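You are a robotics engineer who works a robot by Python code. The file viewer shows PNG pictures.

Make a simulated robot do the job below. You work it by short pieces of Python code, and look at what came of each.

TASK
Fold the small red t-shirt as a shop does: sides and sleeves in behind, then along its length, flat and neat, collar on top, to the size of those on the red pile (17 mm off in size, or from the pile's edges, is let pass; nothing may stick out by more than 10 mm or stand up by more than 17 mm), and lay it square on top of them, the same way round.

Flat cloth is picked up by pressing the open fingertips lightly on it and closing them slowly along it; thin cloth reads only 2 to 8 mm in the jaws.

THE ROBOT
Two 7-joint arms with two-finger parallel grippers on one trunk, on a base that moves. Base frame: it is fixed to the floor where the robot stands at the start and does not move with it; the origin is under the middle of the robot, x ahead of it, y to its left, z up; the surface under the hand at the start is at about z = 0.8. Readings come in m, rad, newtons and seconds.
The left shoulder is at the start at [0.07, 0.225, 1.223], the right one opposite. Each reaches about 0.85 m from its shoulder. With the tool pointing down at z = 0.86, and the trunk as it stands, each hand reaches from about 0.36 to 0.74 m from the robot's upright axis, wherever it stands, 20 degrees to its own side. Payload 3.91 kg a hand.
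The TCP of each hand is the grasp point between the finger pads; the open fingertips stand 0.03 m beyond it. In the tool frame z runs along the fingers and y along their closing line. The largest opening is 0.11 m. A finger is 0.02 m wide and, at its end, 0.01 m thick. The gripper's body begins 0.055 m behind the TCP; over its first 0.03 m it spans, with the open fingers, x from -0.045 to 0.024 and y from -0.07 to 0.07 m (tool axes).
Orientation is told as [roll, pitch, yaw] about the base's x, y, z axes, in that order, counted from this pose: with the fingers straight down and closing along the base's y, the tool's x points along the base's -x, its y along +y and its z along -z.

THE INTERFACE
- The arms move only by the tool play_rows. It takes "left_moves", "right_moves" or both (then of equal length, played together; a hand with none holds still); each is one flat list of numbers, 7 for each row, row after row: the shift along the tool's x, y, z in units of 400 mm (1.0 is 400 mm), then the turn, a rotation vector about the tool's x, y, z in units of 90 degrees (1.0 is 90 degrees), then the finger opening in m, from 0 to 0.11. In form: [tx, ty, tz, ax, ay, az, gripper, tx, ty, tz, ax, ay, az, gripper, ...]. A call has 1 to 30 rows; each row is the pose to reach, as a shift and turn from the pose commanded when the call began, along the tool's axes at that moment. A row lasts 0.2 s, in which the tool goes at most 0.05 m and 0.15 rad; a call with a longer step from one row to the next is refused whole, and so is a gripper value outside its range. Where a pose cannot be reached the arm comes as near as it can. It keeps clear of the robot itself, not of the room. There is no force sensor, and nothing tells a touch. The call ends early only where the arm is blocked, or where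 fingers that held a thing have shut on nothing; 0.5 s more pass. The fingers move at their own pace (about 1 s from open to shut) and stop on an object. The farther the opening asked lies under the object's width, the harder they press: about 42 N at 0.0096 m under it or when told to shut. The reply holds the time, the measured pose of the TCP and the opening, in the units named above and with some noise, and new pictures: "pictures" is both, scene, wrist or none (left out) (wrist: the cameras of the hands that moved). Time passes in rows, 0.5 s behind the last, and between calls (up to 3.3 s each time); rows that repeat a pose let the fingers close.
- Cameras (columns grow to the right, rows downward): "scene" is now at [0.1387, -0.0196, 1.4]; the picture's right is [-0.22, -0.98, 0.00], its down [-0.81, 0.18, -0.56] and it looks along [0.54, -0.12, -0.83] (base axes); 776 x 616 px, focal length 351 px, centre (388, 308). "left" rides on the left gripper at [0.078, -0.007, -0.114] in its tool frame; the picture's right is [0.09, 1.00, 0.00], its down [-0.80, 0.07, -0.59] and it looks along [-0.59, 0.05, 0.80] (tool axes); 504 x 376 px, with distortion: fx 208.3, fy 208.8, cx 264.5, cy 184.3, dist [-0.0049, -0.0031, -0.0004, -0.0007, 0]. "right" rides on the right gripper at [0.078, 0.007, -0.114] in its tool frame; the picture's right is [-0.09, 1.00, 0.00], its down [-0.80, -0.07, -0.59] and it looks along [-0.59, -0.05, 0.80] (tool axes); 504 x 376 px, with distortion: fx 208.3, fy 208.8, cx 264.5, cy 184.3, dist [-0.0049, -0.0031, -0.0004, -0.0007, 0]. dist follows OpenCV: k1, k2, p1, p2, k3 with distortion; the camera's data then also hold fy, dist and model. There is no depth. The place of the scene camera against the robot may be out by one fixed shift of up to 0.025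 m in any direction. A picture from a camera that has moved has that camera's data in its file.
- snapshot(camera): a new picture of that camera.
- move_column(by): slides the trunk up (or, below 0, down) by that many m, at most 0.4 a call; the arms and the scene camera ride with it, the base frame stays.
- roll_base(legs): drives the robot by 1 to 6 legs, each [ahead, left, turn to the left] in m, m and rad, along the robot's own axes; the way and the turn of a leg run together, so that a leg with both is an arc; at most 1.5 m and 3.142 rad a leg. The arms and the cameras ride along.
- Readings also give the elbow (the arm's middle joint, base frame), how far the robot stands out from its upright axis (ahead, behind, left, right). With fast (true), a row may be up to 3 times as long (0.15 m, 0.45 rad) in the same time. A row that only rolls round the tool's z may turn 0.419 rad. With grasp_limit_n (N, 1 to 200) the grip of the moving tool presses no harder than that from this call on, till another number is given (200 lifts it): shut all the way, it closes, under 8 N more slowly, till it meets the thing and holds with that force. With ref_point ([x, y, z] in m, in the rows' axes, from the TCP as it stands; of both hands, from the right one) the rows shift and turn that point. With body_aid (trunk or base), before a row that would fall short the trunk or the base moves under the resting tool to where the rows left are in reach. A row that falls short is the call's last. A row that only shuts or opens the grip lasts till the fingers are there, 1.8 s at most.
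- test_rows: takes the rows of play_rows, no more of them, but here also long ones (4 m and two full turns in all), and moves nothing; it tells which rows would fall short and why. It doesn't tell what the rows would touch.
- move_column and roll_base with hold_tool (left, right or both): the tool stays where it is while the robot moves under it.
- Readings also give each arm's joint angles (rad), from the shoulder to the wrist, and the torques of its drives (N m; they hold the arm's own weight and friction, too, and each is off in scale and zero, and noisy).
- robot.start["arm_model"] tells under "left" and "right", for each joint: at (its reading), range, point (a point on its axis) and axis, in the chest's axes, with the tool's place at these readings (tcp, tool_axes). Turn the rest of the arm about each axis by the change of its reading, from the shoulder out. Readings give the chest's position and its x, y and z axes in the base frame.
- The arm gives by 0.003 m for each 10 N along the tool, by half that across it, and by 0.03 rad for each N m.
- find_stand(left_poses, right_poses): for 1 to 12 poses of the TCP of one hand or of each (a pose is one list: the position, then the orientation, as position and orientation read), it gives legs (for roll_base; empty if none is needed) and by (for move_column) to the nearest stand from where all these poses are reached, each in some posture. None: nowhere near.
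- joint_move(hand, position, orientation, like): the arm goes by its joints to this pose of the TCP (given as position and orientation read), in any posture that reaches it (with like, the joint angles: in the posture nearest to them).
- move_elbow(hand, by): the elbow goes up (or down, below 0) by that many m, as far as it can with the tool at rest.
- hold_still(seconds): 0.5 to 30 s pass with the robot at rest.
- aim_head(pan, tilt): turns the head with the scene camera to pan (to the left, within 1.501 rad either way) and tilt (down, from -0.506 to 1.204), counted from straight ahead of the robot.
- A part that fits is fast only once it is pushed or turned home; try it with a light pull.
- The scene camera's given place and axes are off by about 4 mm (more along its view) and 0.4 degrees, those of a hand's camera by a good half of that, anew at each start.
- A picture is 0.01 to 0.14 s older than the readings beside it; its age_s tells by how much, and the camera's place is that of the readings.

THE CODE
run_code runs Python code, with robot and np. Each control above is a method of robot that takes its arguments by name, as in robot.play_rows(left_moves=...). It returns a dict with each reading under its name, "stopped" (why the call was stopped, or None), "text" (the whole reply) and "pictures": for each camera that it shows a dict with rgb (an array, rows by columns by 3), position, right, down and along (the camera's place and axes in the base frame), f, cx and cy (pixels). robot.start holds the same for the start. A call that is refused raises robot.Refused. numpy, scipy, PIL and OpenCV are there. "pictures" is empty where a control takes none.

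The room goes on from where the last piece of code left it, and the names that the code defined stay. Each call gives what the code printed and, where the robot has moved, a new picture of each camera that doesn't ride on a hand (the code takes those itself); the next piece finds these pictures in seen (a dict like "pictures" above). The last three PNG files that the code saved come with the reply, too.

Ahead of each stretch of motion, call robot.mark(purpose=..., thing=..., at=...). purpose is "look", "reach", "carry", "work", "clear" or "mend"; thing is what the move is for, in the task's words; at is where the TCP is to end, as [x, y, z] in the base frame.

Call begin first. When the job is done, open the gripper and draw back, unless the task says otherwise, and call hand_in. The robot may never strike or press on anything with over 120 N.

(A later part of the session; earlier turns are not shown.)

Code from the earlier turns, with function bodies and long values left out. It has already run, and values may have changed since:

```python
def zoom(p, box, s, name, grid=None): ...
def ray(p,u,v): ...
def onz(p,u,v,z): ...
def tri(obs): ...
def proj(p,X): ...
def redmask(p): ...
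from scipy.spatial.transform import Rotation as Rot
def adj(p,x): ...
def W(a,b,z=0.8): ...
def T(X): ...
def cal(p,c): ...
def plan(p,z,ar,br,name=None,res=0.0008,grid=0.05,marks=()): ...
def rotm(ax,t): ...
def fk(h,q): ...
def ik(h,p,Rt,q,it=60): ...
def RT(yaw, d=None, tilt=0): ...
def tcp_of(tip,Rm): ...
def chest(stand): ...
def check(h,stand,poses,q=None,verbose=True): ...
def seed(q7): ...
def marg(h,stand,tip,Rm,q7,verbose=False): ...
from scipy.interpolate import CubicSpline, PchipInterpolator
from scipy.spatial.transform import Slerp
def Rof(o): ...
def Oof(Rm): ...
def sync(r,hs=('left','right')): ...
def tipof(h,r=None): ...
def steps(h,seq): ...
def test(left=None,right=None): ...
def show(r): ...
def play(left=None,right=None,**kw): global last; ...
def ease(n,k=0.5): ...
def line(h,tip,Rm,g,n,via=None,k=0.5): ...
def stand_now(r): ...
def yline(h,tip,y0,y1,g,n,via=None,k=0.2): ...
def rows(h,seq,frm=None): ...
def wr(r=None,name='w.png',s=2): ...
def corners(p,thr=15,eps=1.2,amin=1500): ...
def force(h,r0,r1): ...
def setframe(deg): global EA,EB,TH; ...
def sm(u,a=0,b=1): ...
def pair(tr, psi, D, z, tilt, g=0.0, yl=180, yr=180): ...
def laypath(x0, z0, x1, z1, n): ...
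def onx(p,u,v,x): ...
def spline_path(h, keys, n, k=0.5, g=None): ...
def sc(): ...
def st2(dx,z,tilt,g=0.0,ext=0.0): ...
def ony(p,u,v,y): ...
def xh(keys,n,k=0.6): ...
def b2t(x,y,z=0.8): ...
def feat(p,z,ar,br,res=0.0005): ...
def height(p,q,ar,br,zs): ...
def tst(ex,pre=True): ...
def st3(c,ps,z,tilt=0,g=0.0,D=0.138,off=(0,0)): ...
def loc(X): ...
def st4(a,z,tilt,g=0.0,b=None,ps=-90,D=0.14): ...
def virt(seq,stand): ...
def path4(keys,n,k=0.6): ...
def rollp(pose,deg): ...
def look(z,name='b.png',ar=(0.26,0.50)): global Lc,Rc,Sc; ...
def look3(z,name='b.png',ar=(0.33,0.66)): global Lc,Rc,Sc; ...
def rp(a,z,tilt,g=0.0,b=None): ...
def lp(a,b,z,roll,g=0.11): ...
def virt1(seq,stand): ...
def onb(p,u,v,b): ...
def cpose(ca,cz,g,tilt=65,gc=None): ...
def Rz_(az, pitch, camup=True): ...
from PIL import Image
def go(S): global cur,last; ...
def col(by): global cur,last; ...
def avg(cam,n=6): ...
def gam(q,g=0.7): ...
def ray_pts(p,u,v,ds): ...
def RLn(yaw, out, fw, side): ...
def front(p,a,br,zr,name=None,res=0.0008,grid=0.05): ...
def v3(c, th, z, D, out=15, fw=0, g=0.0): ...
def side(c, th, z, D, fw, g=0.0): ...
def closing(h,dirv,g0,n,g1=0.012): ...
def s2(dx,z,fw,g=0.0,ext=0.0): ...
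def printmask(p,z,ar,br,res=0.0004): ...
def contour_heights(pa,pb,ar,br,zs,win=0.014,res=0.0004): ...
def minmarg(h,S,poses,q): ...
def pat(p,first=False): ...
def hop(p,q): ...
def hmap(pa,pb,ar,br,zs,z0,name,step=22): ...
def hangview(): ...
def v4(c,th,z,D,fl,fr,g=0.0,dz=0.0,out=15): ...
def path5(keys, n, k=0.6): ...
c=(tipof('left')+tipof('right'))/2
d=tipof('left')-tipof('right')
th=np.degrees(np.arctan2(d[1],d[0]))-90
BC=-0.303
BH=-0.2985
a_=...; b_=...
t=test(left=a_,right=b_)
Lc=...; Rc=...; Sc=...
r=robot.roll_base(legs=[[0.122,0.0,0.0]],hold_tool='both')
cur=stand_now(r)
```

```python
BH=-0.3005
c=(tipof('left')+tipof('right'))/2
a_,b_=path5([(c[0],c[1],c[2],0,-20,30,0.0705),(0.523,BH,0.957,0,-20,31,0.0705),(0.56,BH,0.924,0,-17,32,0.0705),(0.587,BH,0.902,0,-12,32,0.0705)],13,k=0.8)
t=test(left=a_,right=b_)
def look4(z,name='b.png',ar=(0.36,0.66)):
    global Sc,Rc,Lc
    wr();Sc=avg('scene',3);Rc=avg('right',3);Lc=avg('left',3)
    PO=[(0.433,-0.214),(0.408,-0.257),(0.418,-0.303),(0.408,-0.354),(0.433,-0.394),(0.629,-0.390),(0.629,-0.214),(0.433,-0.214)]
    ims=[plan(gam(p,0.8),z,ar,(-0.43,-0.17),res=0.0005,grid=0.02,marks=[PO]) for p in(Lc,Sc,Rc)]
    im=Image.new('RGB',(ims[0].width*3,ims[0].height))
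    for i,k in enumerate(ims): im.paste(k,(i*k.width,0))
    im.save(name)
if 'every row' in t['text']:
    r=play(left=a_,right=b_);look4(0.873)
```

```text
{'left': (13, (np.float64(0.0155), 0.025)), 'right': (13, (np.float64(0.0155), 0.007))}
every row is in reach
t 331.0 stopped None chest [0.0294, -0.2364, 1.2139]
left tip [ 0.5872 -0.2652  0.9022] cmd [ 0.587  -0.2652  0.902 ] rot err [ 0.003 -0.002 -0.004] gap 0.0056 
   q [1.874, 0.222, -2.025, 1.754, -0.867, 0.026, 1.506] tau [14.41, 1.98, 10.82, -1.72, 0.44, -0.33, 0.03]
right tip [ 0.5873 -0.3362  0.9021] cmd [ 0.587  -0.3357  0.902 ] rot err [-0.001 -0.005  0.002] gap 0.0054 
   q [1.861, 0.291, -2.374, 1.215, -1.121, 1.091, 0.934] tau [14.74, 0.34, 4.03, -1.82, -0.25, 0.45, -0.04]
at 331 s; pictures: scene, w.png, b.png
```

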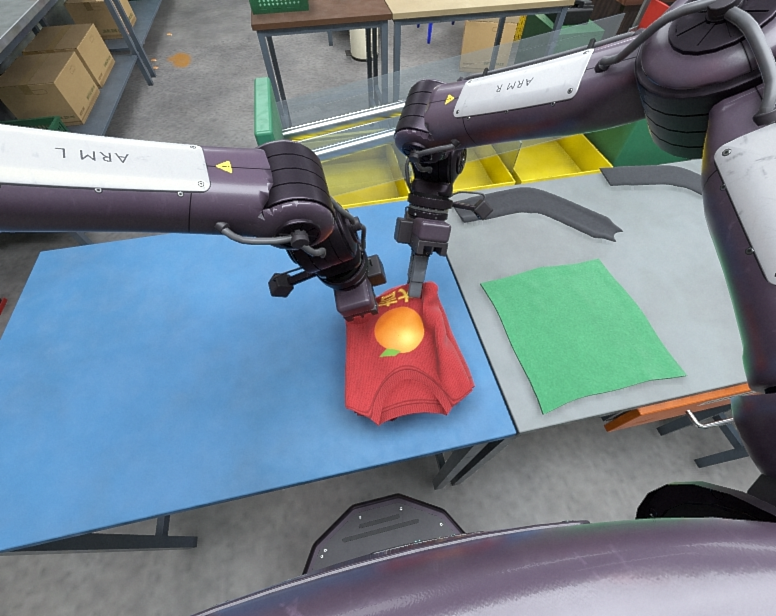

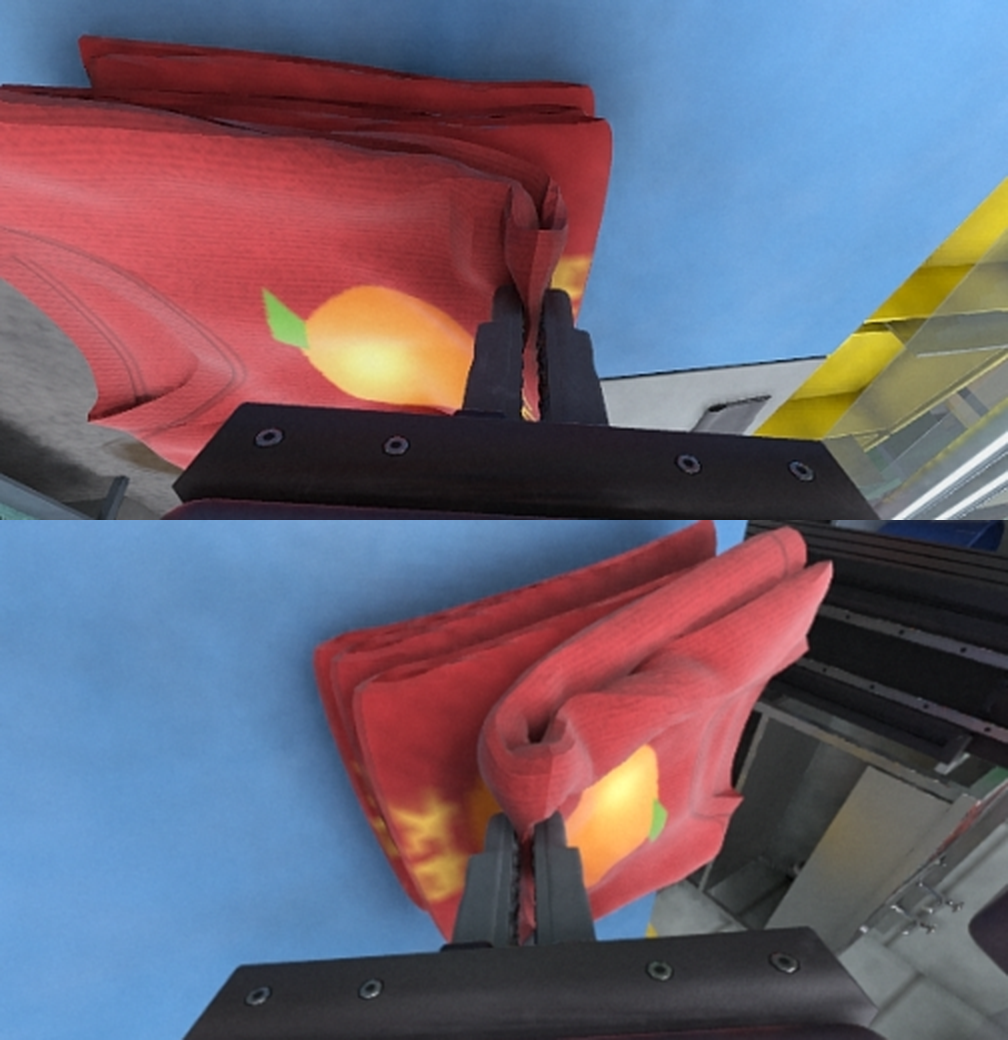

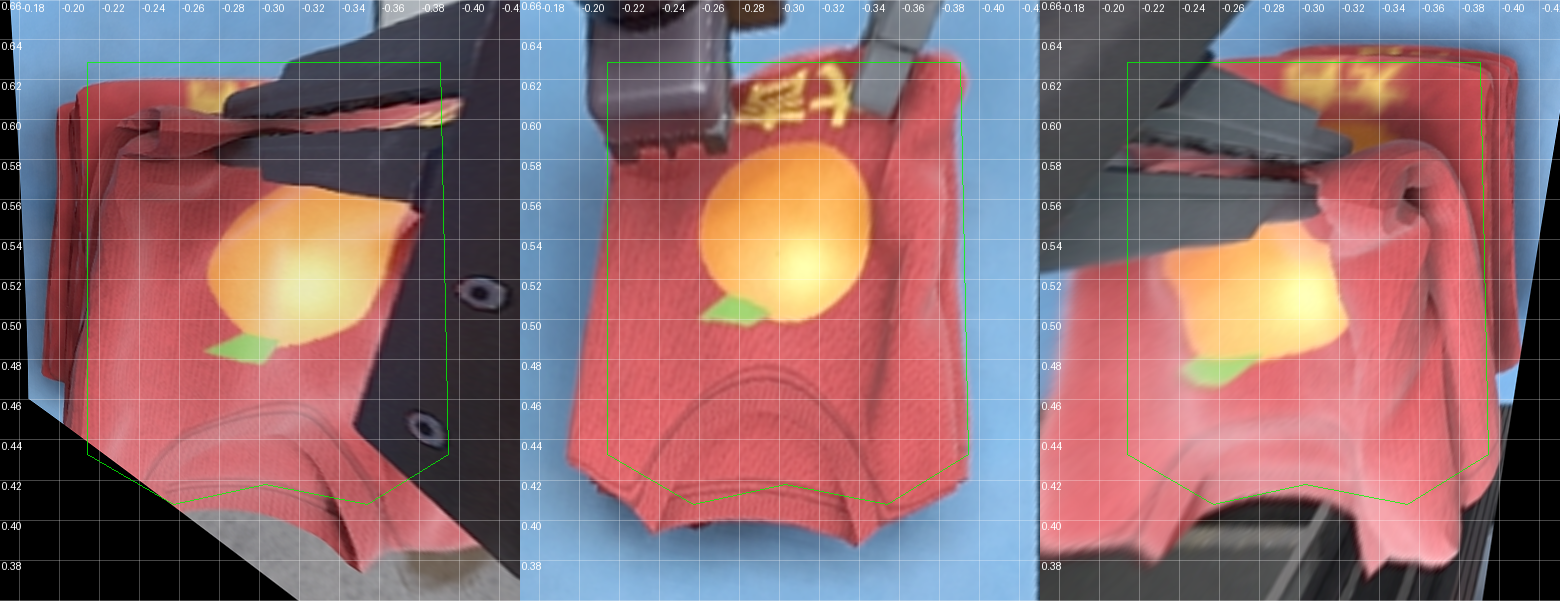

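```python
zoom(gam(Sc,0.8),(335,275,485,435),7,'z.png',10);zoom(gam(Rc,0.8),(230,0,430,200),6,'r.png',10);zoom(gam(Lc,0.8),(0,10,310,240),4,'l.png',10)
```

```text
at 331 s; pictures: z.png, r.png, l.png
```

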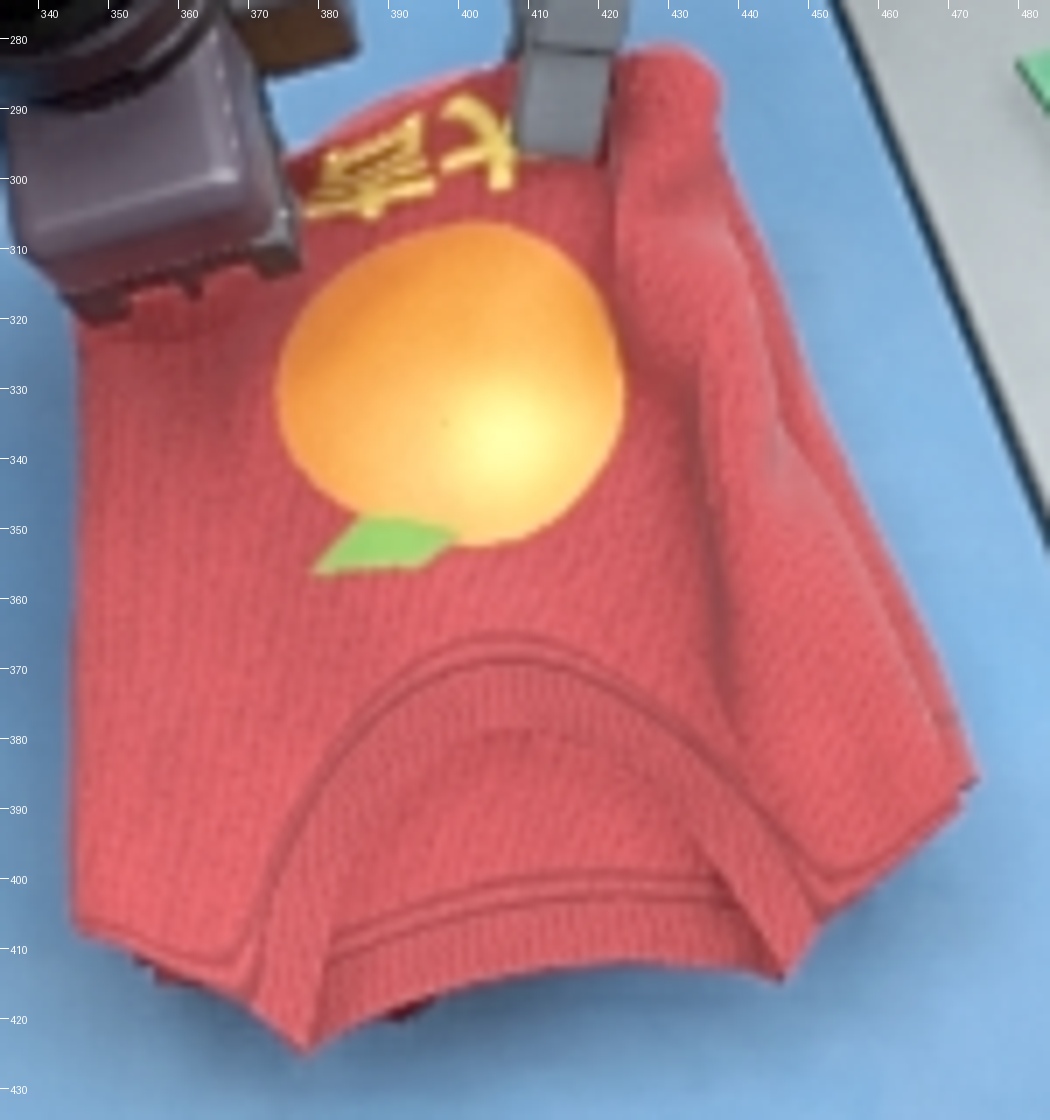

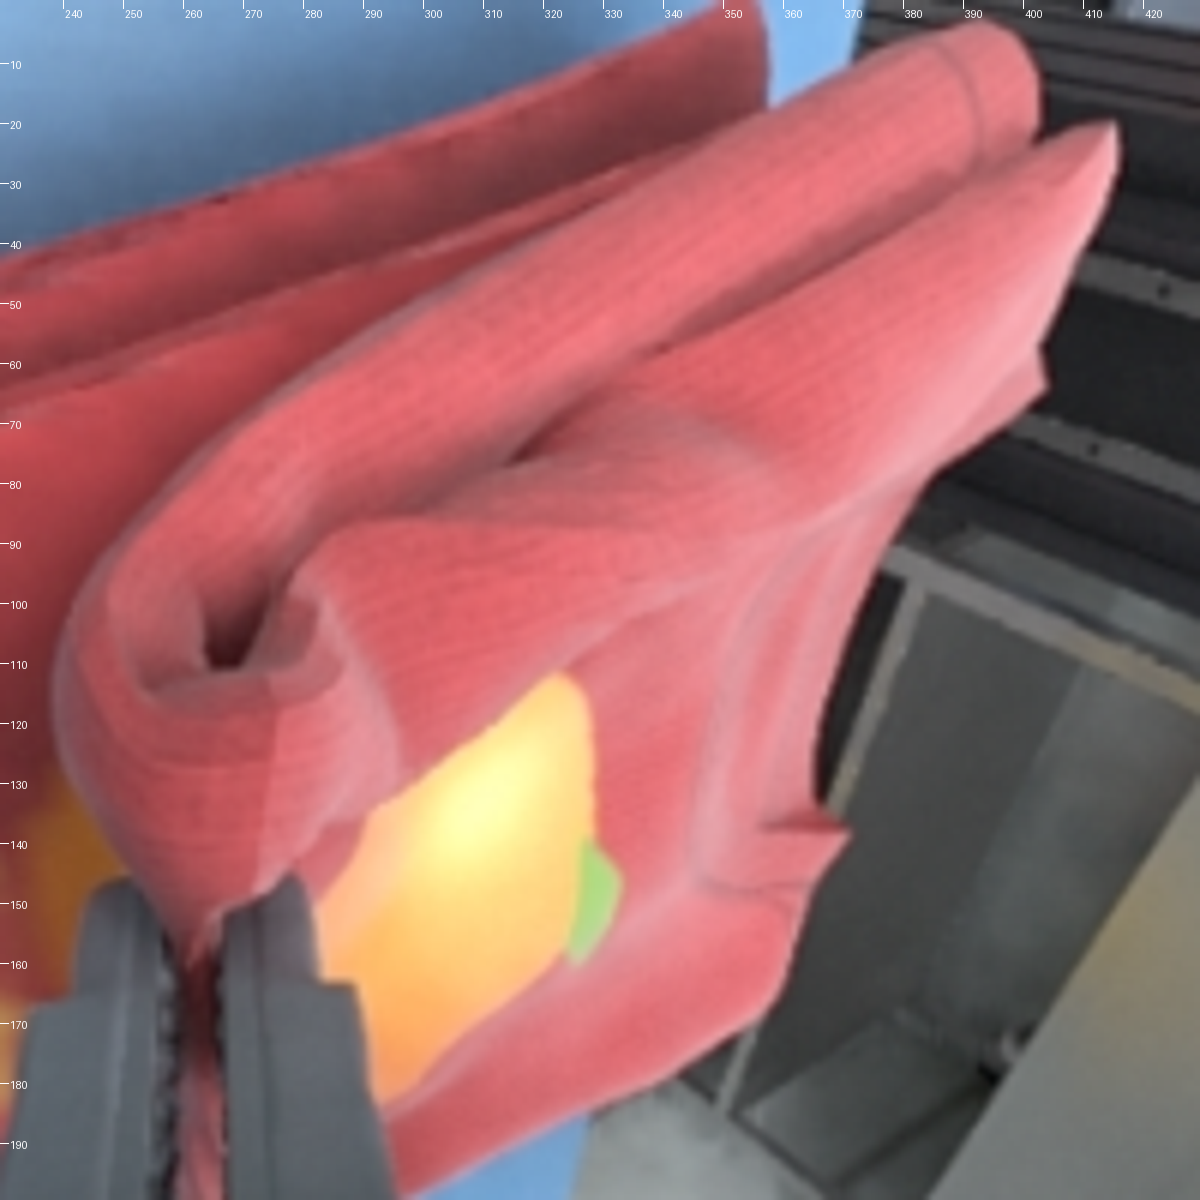

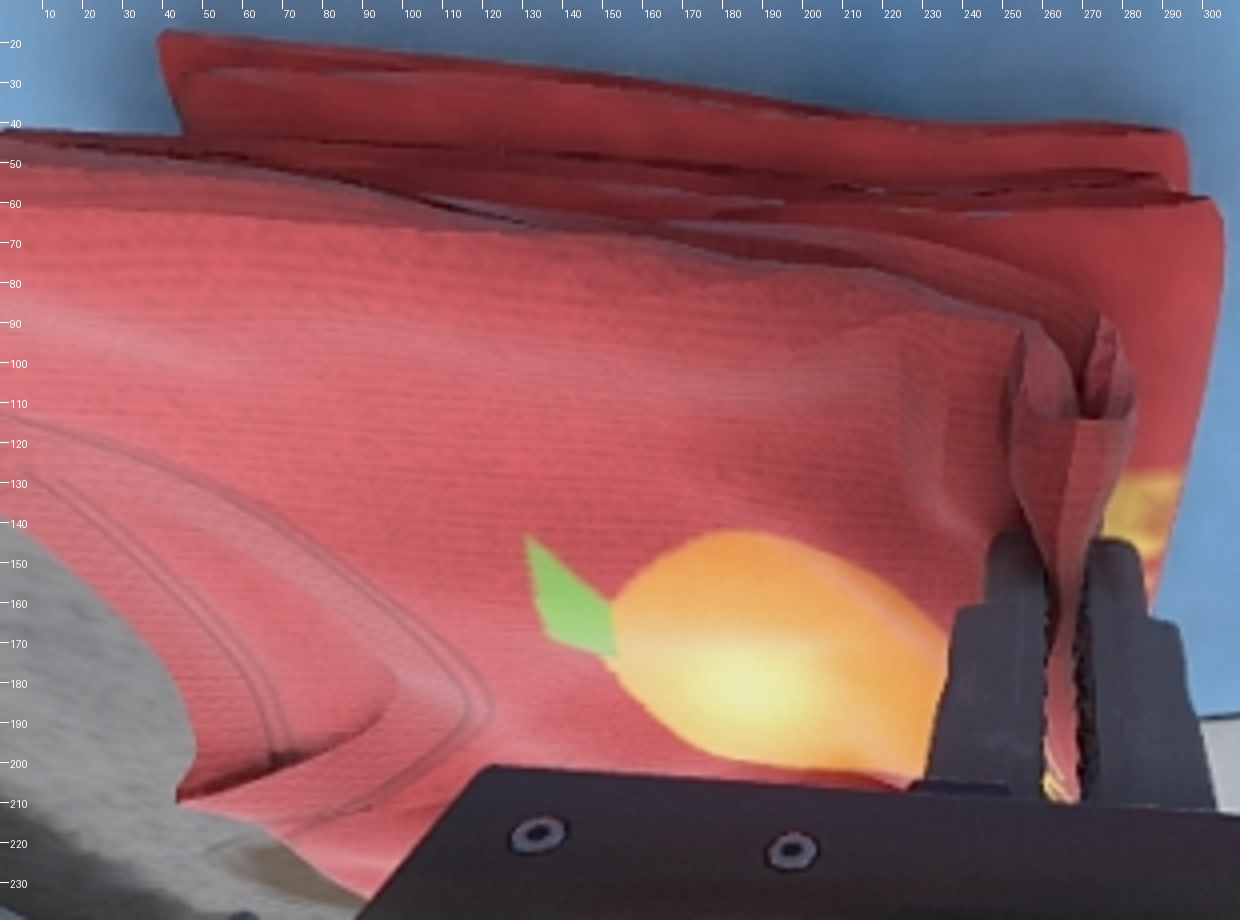

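```python
pts={'R collar tip':[(Lc,44,209.5),(Sc,446.5,414.5),(Rc,404,63.5)],
'L collar tip':[(Sc,378.5,425),(Rc,371,138)],
'R shoulder':[(Sc,471.5,389),(Rc,415,20)],
'hem R':[(Sc,474.5,386),(Rc,397,5)],
'L shoulder':[(Sc,345,407),(Rc,357,168)],
'leaf tip':[(Lc,131,143),(Sc,379,356.5),(Rc,325,160)],
'leaf base':[(Lc,154,173),(Sc,400,351),(Rc,327,139.5)],
'neck front':[(Lc,117,187),(Sc,407,368)]}
for k,o in pts.items():
    x,e=tri(o);print(k,T(x).round(4),e)
print([T(onz(Lc,0,45,z)).round(3) for z in(0.86,0.87,0.88)])
print([T(onz(Lc,100,59,z)).round(3) for z in(0.86,0.87,0.88)])
print([T(onz(Sc,345,407,z)).round(3) for z in(0.86,0.87,0.88)])
print([T(onz(Sc,345,350,z)).round(3) for z in(0.87,0.88,0.89)])
```

```text
R collar tip [ 0.3847 -0.3387  0.8795] [0.0009, 0.0019, 0.0017]
L collar tip [ 0.3913 -0.2376  0.8782] [0.0009, 0.0009]
R shoulder [ 0.412  -0.3849  0.8865] [0.0015, 0.0015]
hem R [ 0.4208 -0.3955  0.8708] [0.0009, 0.0009]
L shoulder [ 0.4209 -0.1972  0.8898] [0.0043, 0.0043]
leaf tip [ 0.4928 -0.2595  0.8862] [0.0016, 0.0019, 0.0017]
leaf base [ 0.4966 -0.294   0.8854] [0.0006, 0.0011, 0.0009]
neck front [ 0.4653 -0.298   0.8924] [0.0026, 0.0026]
[array([ 0.438, -0.207,  0.86 ]), array([ 0.445, -0.204,  0.87 ]), array([ 0.453, -0.2  ,  0.88 ])]
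[array([ 0.486, -0.215,  0.86 ]), array([ 0.49 , -0.211,  0.87 ]), array([ 0.495, -0.207,  0.88 ])]
[array([ 0.434, -0.192,  0.86 ]), array([ 0.431, -0.193,  0.87 ]), array([ 0.427, -0.194,  0.88 ])]
[array([ 0.526, -0.207,  0.87 ]), array([ 0.52 , -0.207,  0.88 ]), array([ 0.515, -0.207,  0.89 ])]
at 331 s; pictures: none, as the robot has not moved
```

```python
c=(tipof('left')+tipof('right'))/2
a1,b1=path5([(c[0],c[1],c[2],0,-12,32,0.0705),(0.596,BH,0.898,0,-14,32,0.0705),(0.604,BH,0.894,0,-14,32,0.0705)],5,k=0.5)
a2,b2=path5([(0.604,BH,0.894,0,-14,32,0.0705),(0.606,BH,0.884,0,8,32,0.071),(0.607,BH,0.876,0,30,32,0.072)],9,k=0.5)
t=test(left=a1+a2,right=b1+b2)
if 'every row' in t['text']:
    r=play(left=a1+a2,right=b1+b2);look4(0.876)
```

```text
{'left': (14, (np.float64(0.0047), 0.109)), 'right': (14, (np.float64(0.0048), 0.0))}
every row is in reach
t 334.4 stopped None chest [0.0297, -0.237, 1.213]
left tip [ 0.6091 -0.2655  0.8767] cmd [ 0.607  -0.2645  0.876 ] rot err [-0.001 -0.    -0.   ] gap 0.0053 
   q [1.672, -0.216, -2.36, 0.735, -1.016, 1.222, 1.164] tau [16.34, 1.55, 4.94, -4.79, 0.08, 0.29, 0.06]
right tip [ 0.6081 -0.337   0.8764] cmd [ 0.607  -0.3365  0.876 ] rot err [ 0.002 -0.005  0.002] gap 0.0054 
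   q [1.784, 0.201, -2.447, 1.049, -1.084, 1.164, 0.89] tau [13.91, -0.53, 2.58, -2.01, -0.26, 0.29, -0.05]
at 335 s; pictures: scene, w.png, b.png
```

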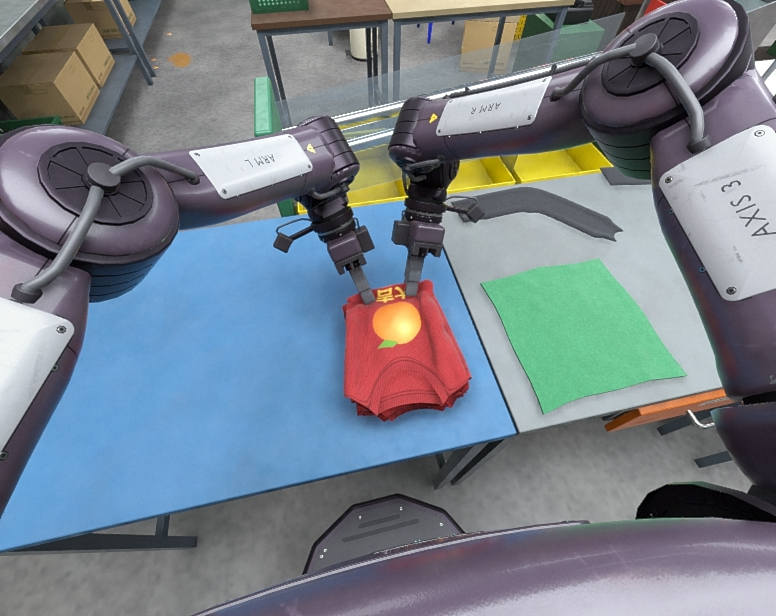

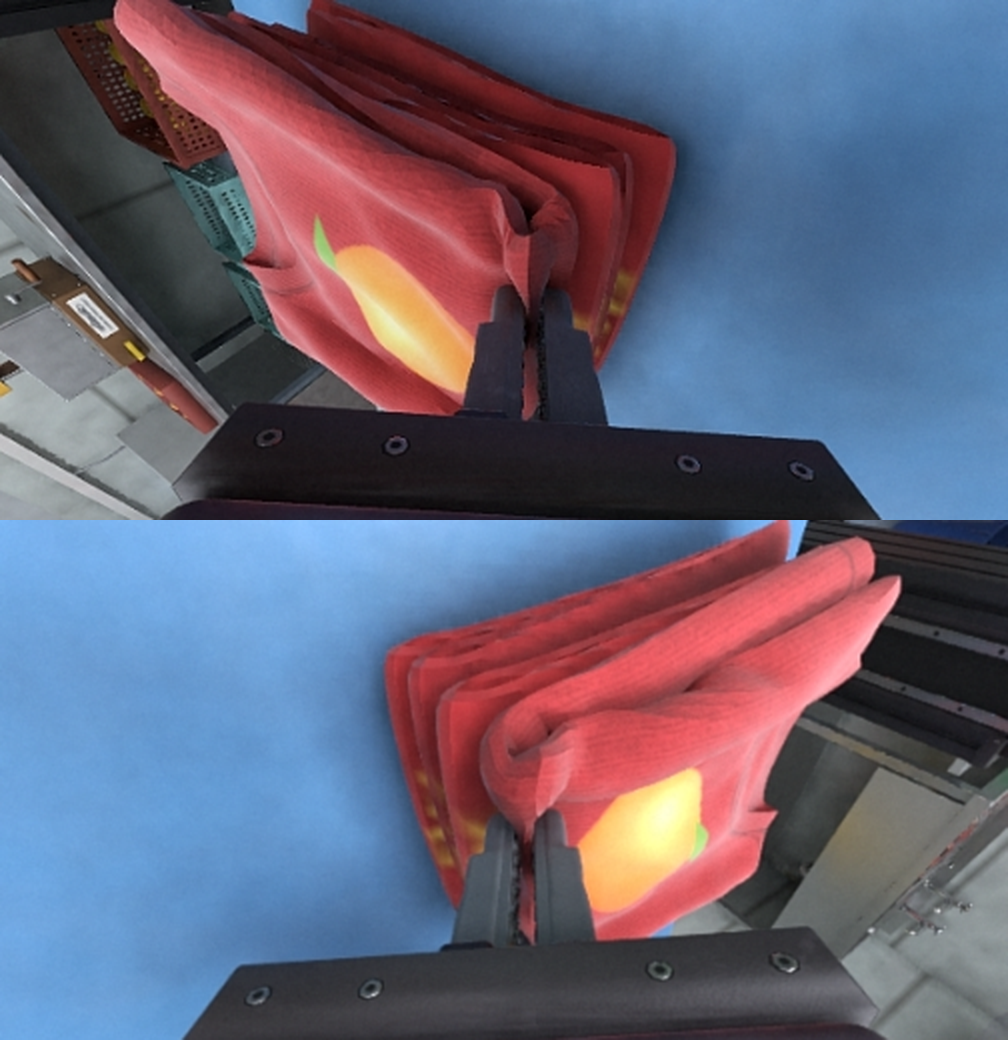

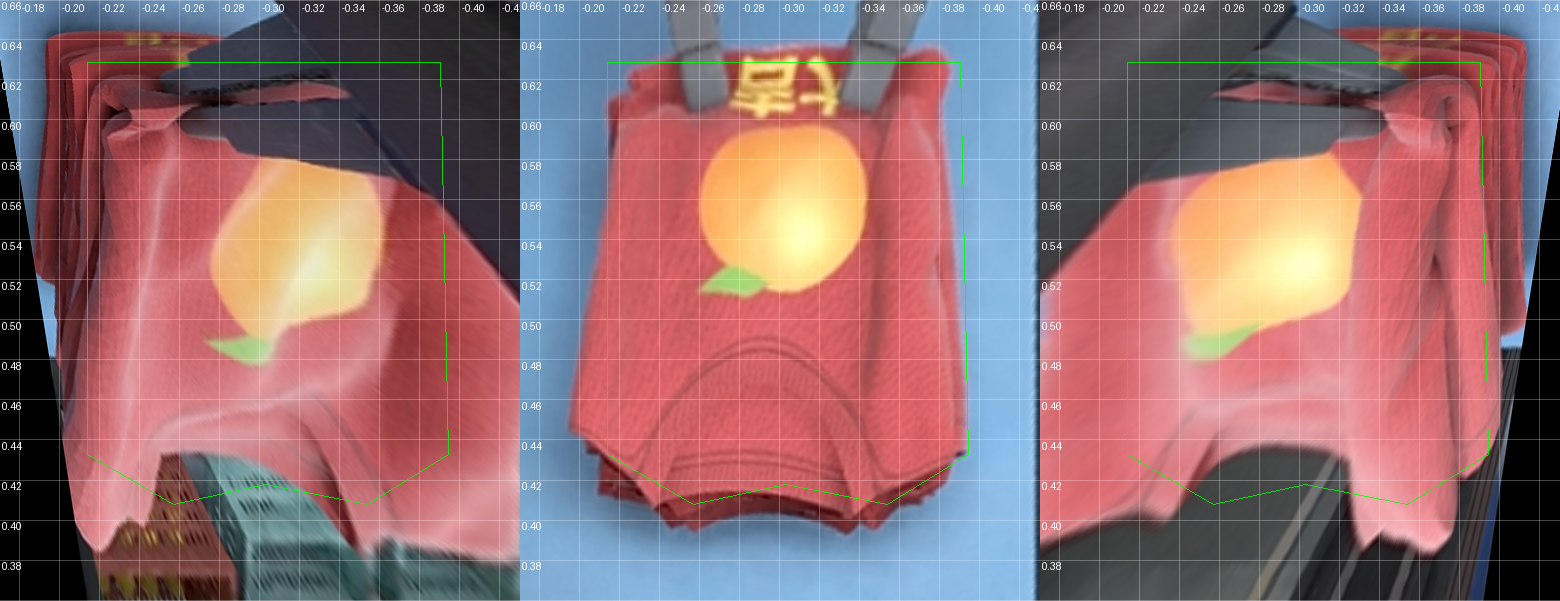

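```python
K=[(0.6085,0.8765,30,32,0.025),(0.610,0.877,30,32,0.025),(0.612,0.878,29,31,0.025),(0.619,0.883,25,27,0.025),(0.627,0.891,20,21,0.025),(0.634,0.902,14,15,0.025),(0.638,0.918,8,8,0.03)]
seq=[v4((k[0],BH),0,k[1],0.072,k[2],k[3],g=k[4]) for k in K]
Ls,Rs=map(list,zip(*seq))
def cont(S_,keys,n,k=0.5):
    K=[S_[-1]]+keys;tp=np.array([q[0] for q in K]);s=np.r_[0,np.cumsum(np.linalg.norm(np.diff(tp,axis=0),axis=1))];s/=s[-1];u=np.clip(ease(n,k),0,1)
    tt=PchipInterpolator(s,tp)(u);RR_=Slerp(s,Rot.from_matrix([q[1] for q in K]))(u).as_matrix()
    return S_+[(tt[i],RR_[i],keys[-1][2]) for i in range(n)]
Ls=cont(Ls,[(np.array([0.625,-0.24,0.955]),RT(-90,90,13),0.05),(np.array([0.55,-0.185,0.965]),RT(-90,90,10),0.05),(np.array([0.49,-0.165,0.94]),RT(-90,90,8),0.05)],12,k=0.4)
Rs=cont(Rs,[(np.array([0.625,-0.36,0.955]),RT(90,-90,13),0.05),(np.array([0.55,-0.41,0.965]),RT(90,-90,10),0.05),(np.array([0.49,-0.43,0.94]),RT(90,-90,8),0.05)],12,k=0.4)
t=test(left=Ls,right=Rs)
if 'every row' in t['text']:
    robot.mark(purpose='clear',thing='small red t-shirt',at=[float(v) for v in tcp_of(W(*Rs[-1][0]),Rs[-1][1])])
    r=play(left=Ls,right=Rs);look4(0.884)
```

```text
{'left': (19, (np.float64(0.0231), 0.105)), 'right': (19, (np.float64(0.0228), 0.122))}
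every row is in reach
t 339.0 stopped None chest [0.0279, -0.2362, 1.2135]
left tip [ 0.4901 -0.1649  0.9399] cmd [ 0.49  -0.165  0.94 ] rot err [-0.005  0.002 -0.001] gap 0.0502 
   q [1.99, 0.506, -1.955, 2.096, -1.091, 0.227, 1.58] tau [11.82, -0.02, 9.82, -2.05, 0.22, 0.02, -0.01]
right tip [ 0.4899 -0.4312  0.9399] cmd [ 0.49 -0.43  0.94] rot err [ 0.006 -0.    -0.002] gap 0.0505 
   q [2.173, 1.103, -2.19, 2.22, -1.229, 0.23, 1.089] tau [7.81, -5.4, 5.35, -0.56, 0.25, 0.13, -0.04]
at 339 s; pictures: scene, w.png, b.png
```

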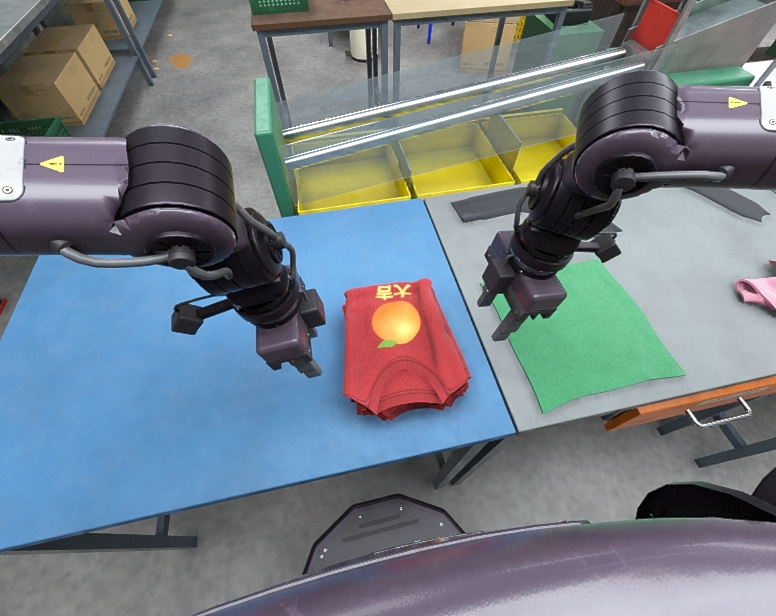

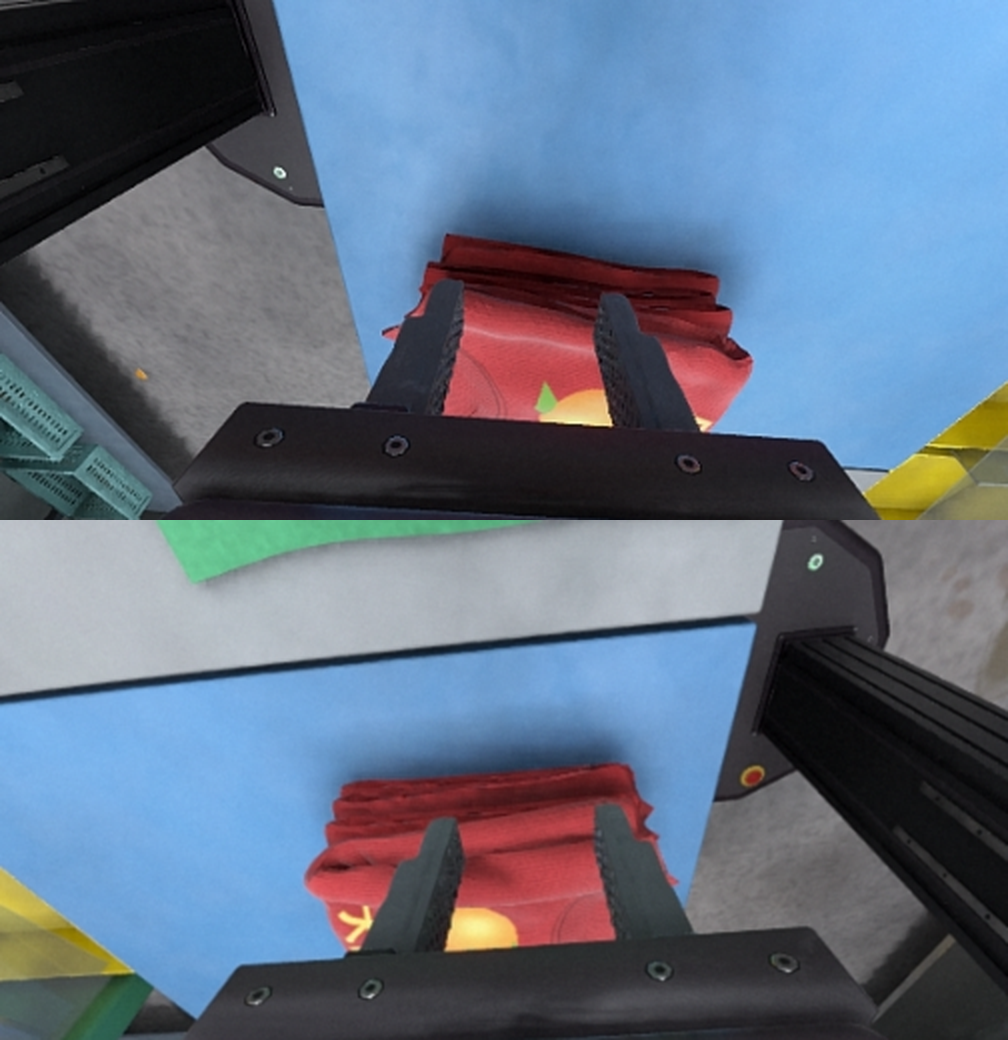

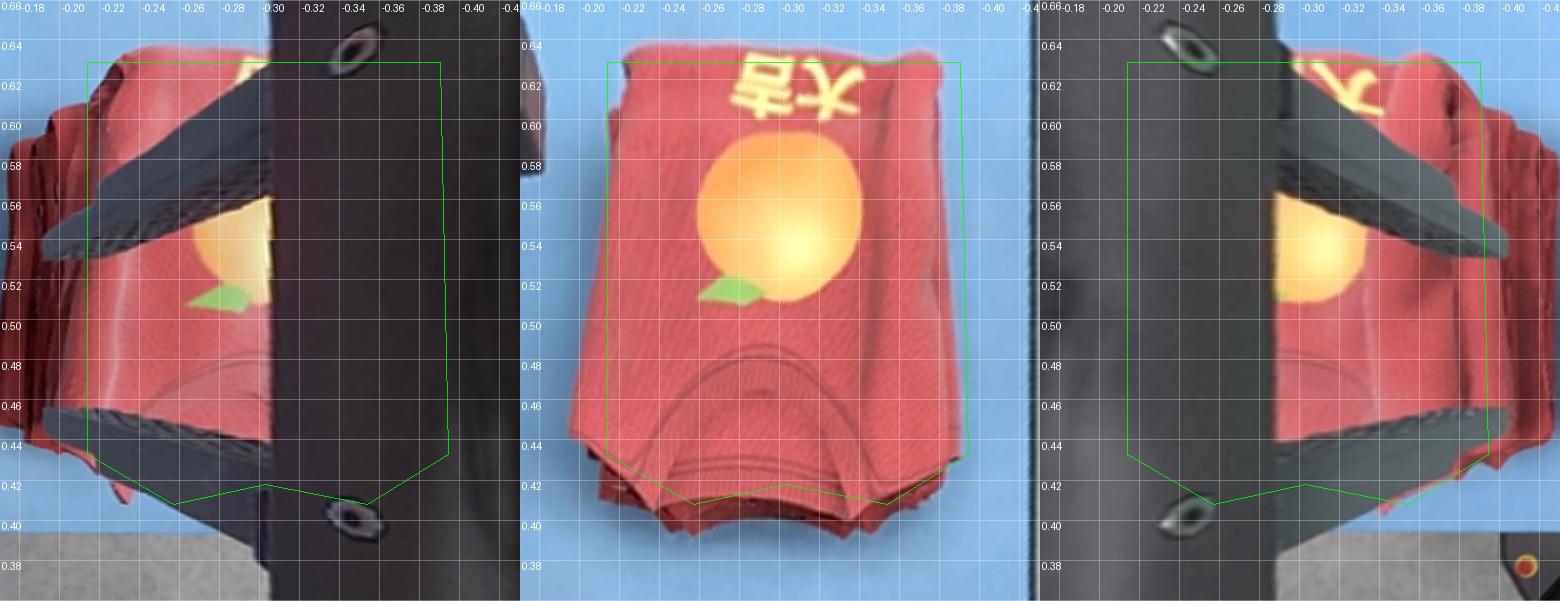

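```python
Sc=avg('scene',5);Lc=avg('left',6);Rc=avg('right',6)
zoom(gam(Lc,0.6),(185,105,385,220),7,'l.png',10);zoom(gam(Rc,0.6),(145,110,345,225),7,'r.png',10);zoom(gam(Sc,0.8),(335,270,485,430),7,'z.png',10)
```

```text
at 339 s; pictures: l.png, r.png, z.png
```

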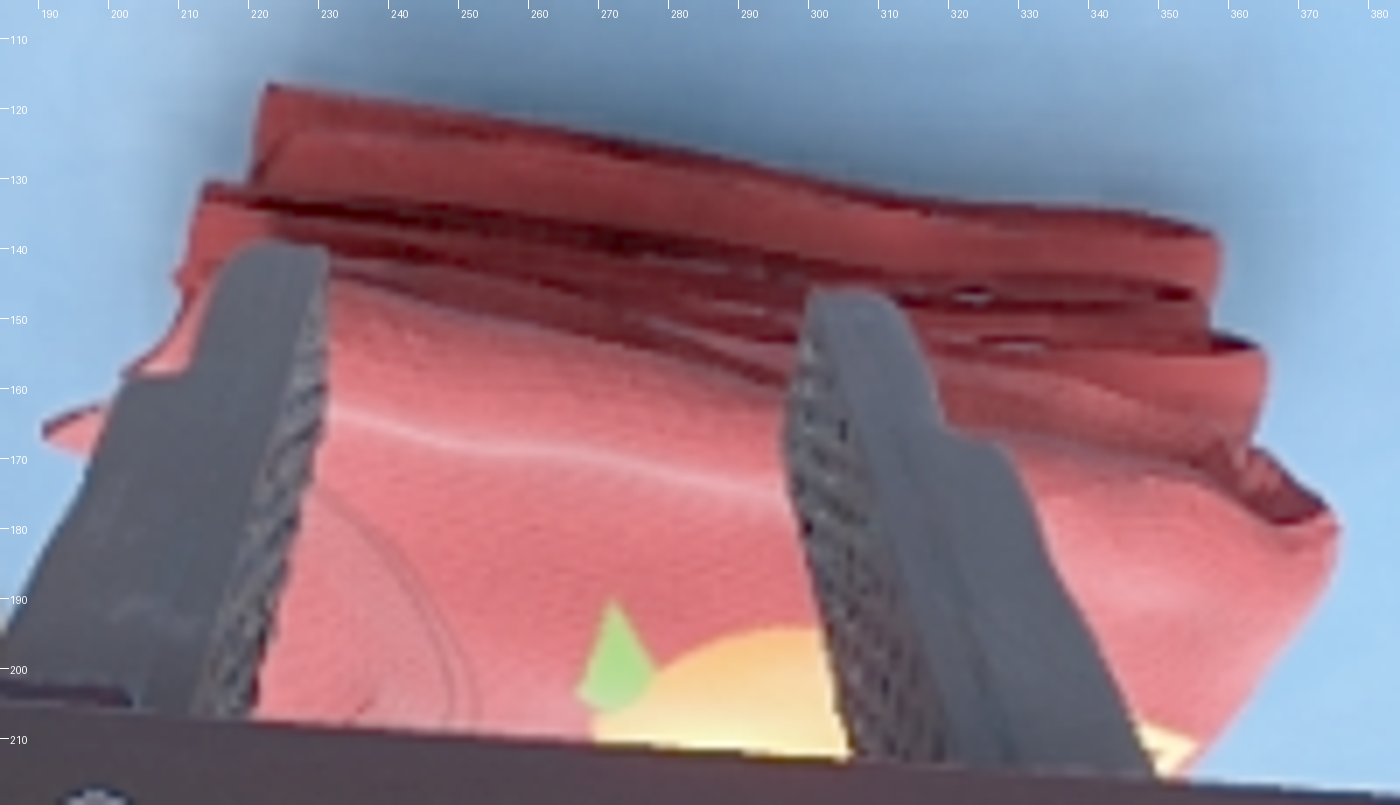

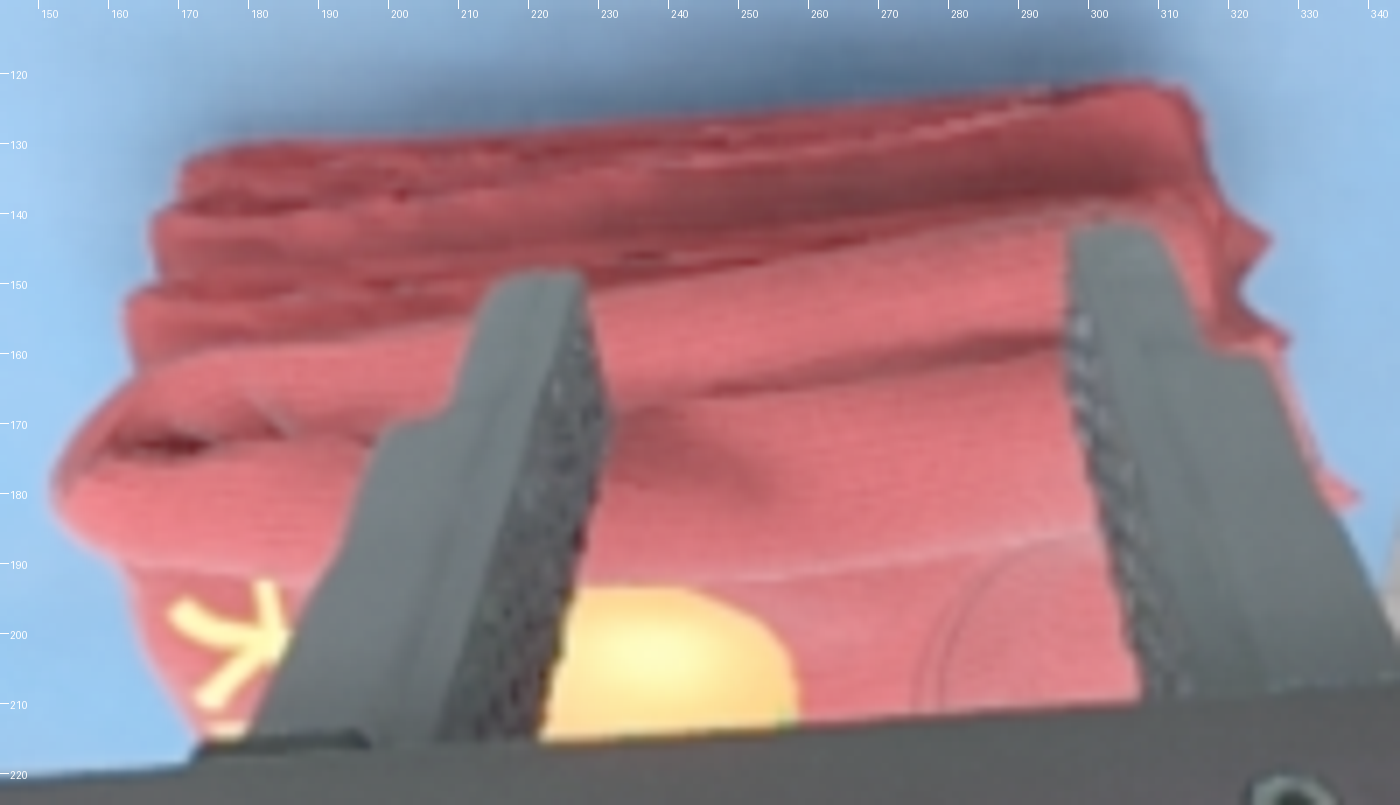

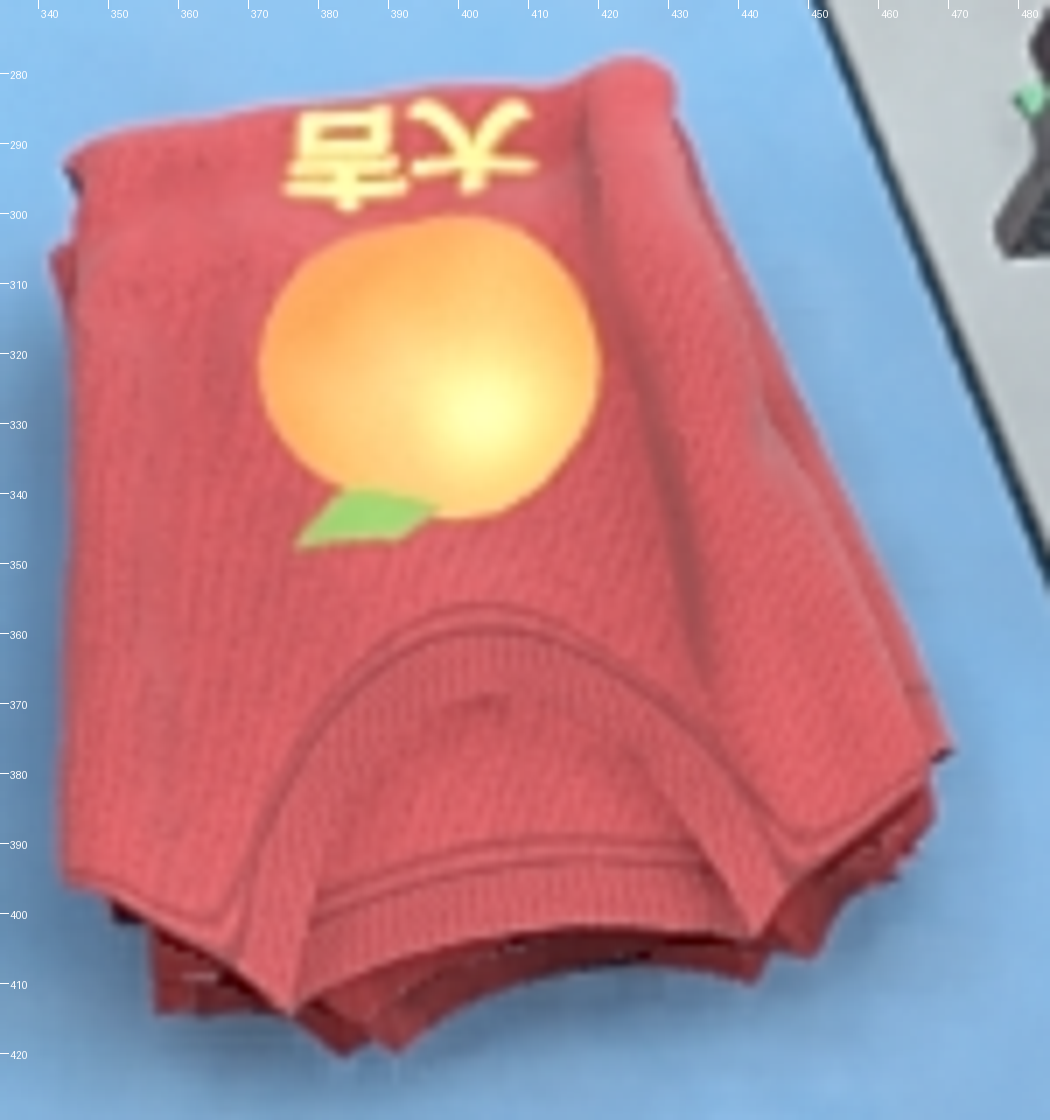

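```python
pts={'L tip':[(Lc,190.5,166),(Sc,376,414.5),(Rc,338.5,180.5)],'R tip':[(Sc,442.5,403),(Rc,329,158)],'leaf':[(Lc,272,190),(Sc,377,348)],'L neck seam':[(Lc,202,158.5),(Sc,367,407)],
'far L corner':[(Lc,375,179),(Sc,343.5,293)],'far R corner':[(Rc,152,180),(Sc,426,277.5)],'text R':[(Rc,169,196),(Sc,410,286)],'text R2':[(Rc,182.5,193),(Sc,411,293)],'neck front':[(Lc,252,206),(Sc,403,356),(Rc,275,207)]}
for k,o in pts.items():
    x,e=tri(o);print(k,T(x).round(4),e)
def sil(cam,u,v,vs,us):
    # where the wrist silhouette ray meets the scene camera's silhouette curve
    best=None
    for X in ray_pts(cam,u,v,np.arange(0.12,0.32,0.0005)):
        q=proj(Sc,W(*X))[0];e=abs(q[0]-np.interp(q[1],vs,us))
        if best is None or e<best[0]: best=(e,X)
    return best[1].round(4)
vsL,usL=[310,330,350,370,392],[345.3,345,344,343.2,342.7]
for u,v in[(233,143.5),(260,149.5),(290,159),(335,168)]: print('left edge',sil(Lc,u,v,vsL,usL))
vsR,usR=[290,310,330,350,376],[432,441,450.5,459,470]
for u,v in[(295,139),(260,145),(232,150),(190,158)]: print('hem right edge',sil(Rc,u,v,vsR,usR))
vs2,us2=[290,310,330,340,360,380],[430,438,443,449,459,466]
for u,v in[(295,160),(260,165),(232,169),(190,173)]: print('collar right edge',sil(Rc,u,v,vs2,us2))
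vs3,us3=[290,310,330,350,366],[419,422,428,433,436]
for u,v in[(290,186),(260,191),(235,193),(180,192)]: print('right crest',sil(Rc,u,v,vs3,us3))
```

```text
L tip [ 0.3956 -0.2625  0.8365] [0.0091, 0.0337, 0.0292]
R tip [ 0.4092 -0.3456  0.8451] [0.0033, 0.0033]
leaf [ 0.5074 -0.2581  0.8882] [0.0003, 0.0003]
L neck seam [ 0.4206 -0.2255  0.8763] [0.0001, 0.0001]
far L corner [ 0.623  -0.221   0.8942] [0.0001, 0.0001]
far R corner [ 0.6275 -0.3728  0.8911] [0.0006, 0.0006]
text R [ 0.6199 -0.3408  0.8872] [0.0011, 0.0011]
text R2 [ 0.6051 -0.3394  0.8832] [0.0005, 0.0005]
neck front [ 0.4851 -0.297   0.8841] [0.0018, 0.002, 0.0011]
left edge [ 0.4584 -0.1957  0.8839]
left edge [ 0.4875 -0.2002  0.8843]
left edge [ 0.5212 -0.2069  0.888 ]
left edge [ 0.5758 -0.2163  0.8857]
hem right edge [ 0.456  -0.3949  0.8643]
hem right edge [ 0.4969 -0.392   0.8661]
hem right edge [ 0.5303 -0.3896  0.8678]
hem right edge [ 0.5822 -0.3845  0.8697]
collar right edge [ 0.4583 -0.381   0.8852]
collar right edge [ 0.4985 -0.377   0.8842]
collar right edge [ 0.532  -0.3737  0.8834]
collar right edge [ 0.5816 -0.3747  0.8858]
right crest [ 0.4644 -0.3427  0.888 ]
right crest [ 0.5019 -0.3446  0.8946]
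right crest [ 0.5327 -0.3457  0.8959]
right crest [ 0.6001 -0.3523  0.8936]
at 339 s; pictures: none, as the robot has not moved
```

```python
RLv,RRv=RT(-90),RT(90);G=0.035
Ls=line('left',(0.4775,-0.180,0.869),RLv,G,8,via=(0.48,-0.168,0.875),k=0.7)
Rs=line('right',(0.4725,-0.398,0.881),RRv,G,8,via=(0.475,-0.415,0.888),k=0.7)
for u in ease(9,0.6):
    Ls.append((np.array([0.4775,-0.180-0.035*u,0.869]),RLv,G));Rs.append((np.array([0.4725,-0.398,0.881]),RRv,G))
t=test(left=Ls,right=Rs)
if 'every row' in t['text']:
    robot.mark(purpose='work',thing='small red t-shirt: square its shoulders on the pile',at=[float(v) for v in W(0.4775,-0.215,0.899)])
    r=play(left=Ls,right=Rs);look4(0.886)
```

```text
{'left': (17, (np.float64(0.0154), 0.024)), 'right': (17, (np.float64(0.0138), 0.024))}
every row is in reach
t 342.7 stopped None chest [0.0281, -0.2365, 1.2136]
left tip [ 0.4778 -0.2149  0.8685] cmd [ 0.4775 -0.215   0.869 ] rot err [ 0.     0.    -0.001] gap 0.0352 
   q [1.838, 0.155, -2.004, 1.899, -1.121, 0.126, 1.702] tau [12.53, 1.48, 10.1, -0.91, 0.14, -0.12, -0.04]
right tip [ 0.4725 -0.3988  0.8806] cmd [ 0.4725 -0.398   0.881 ] rot err [ 0.004  0.    -0.004] gap 0.0345 
   q [2.005, 0.834, -2.217, 2.231, -1.147, 0.04, 1.326] tau [9.08, -2.7, 4.72, 0.21, 0.0, -0.01, -0.03]
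at 343 s; pictures: scene, w.png, b.png
```

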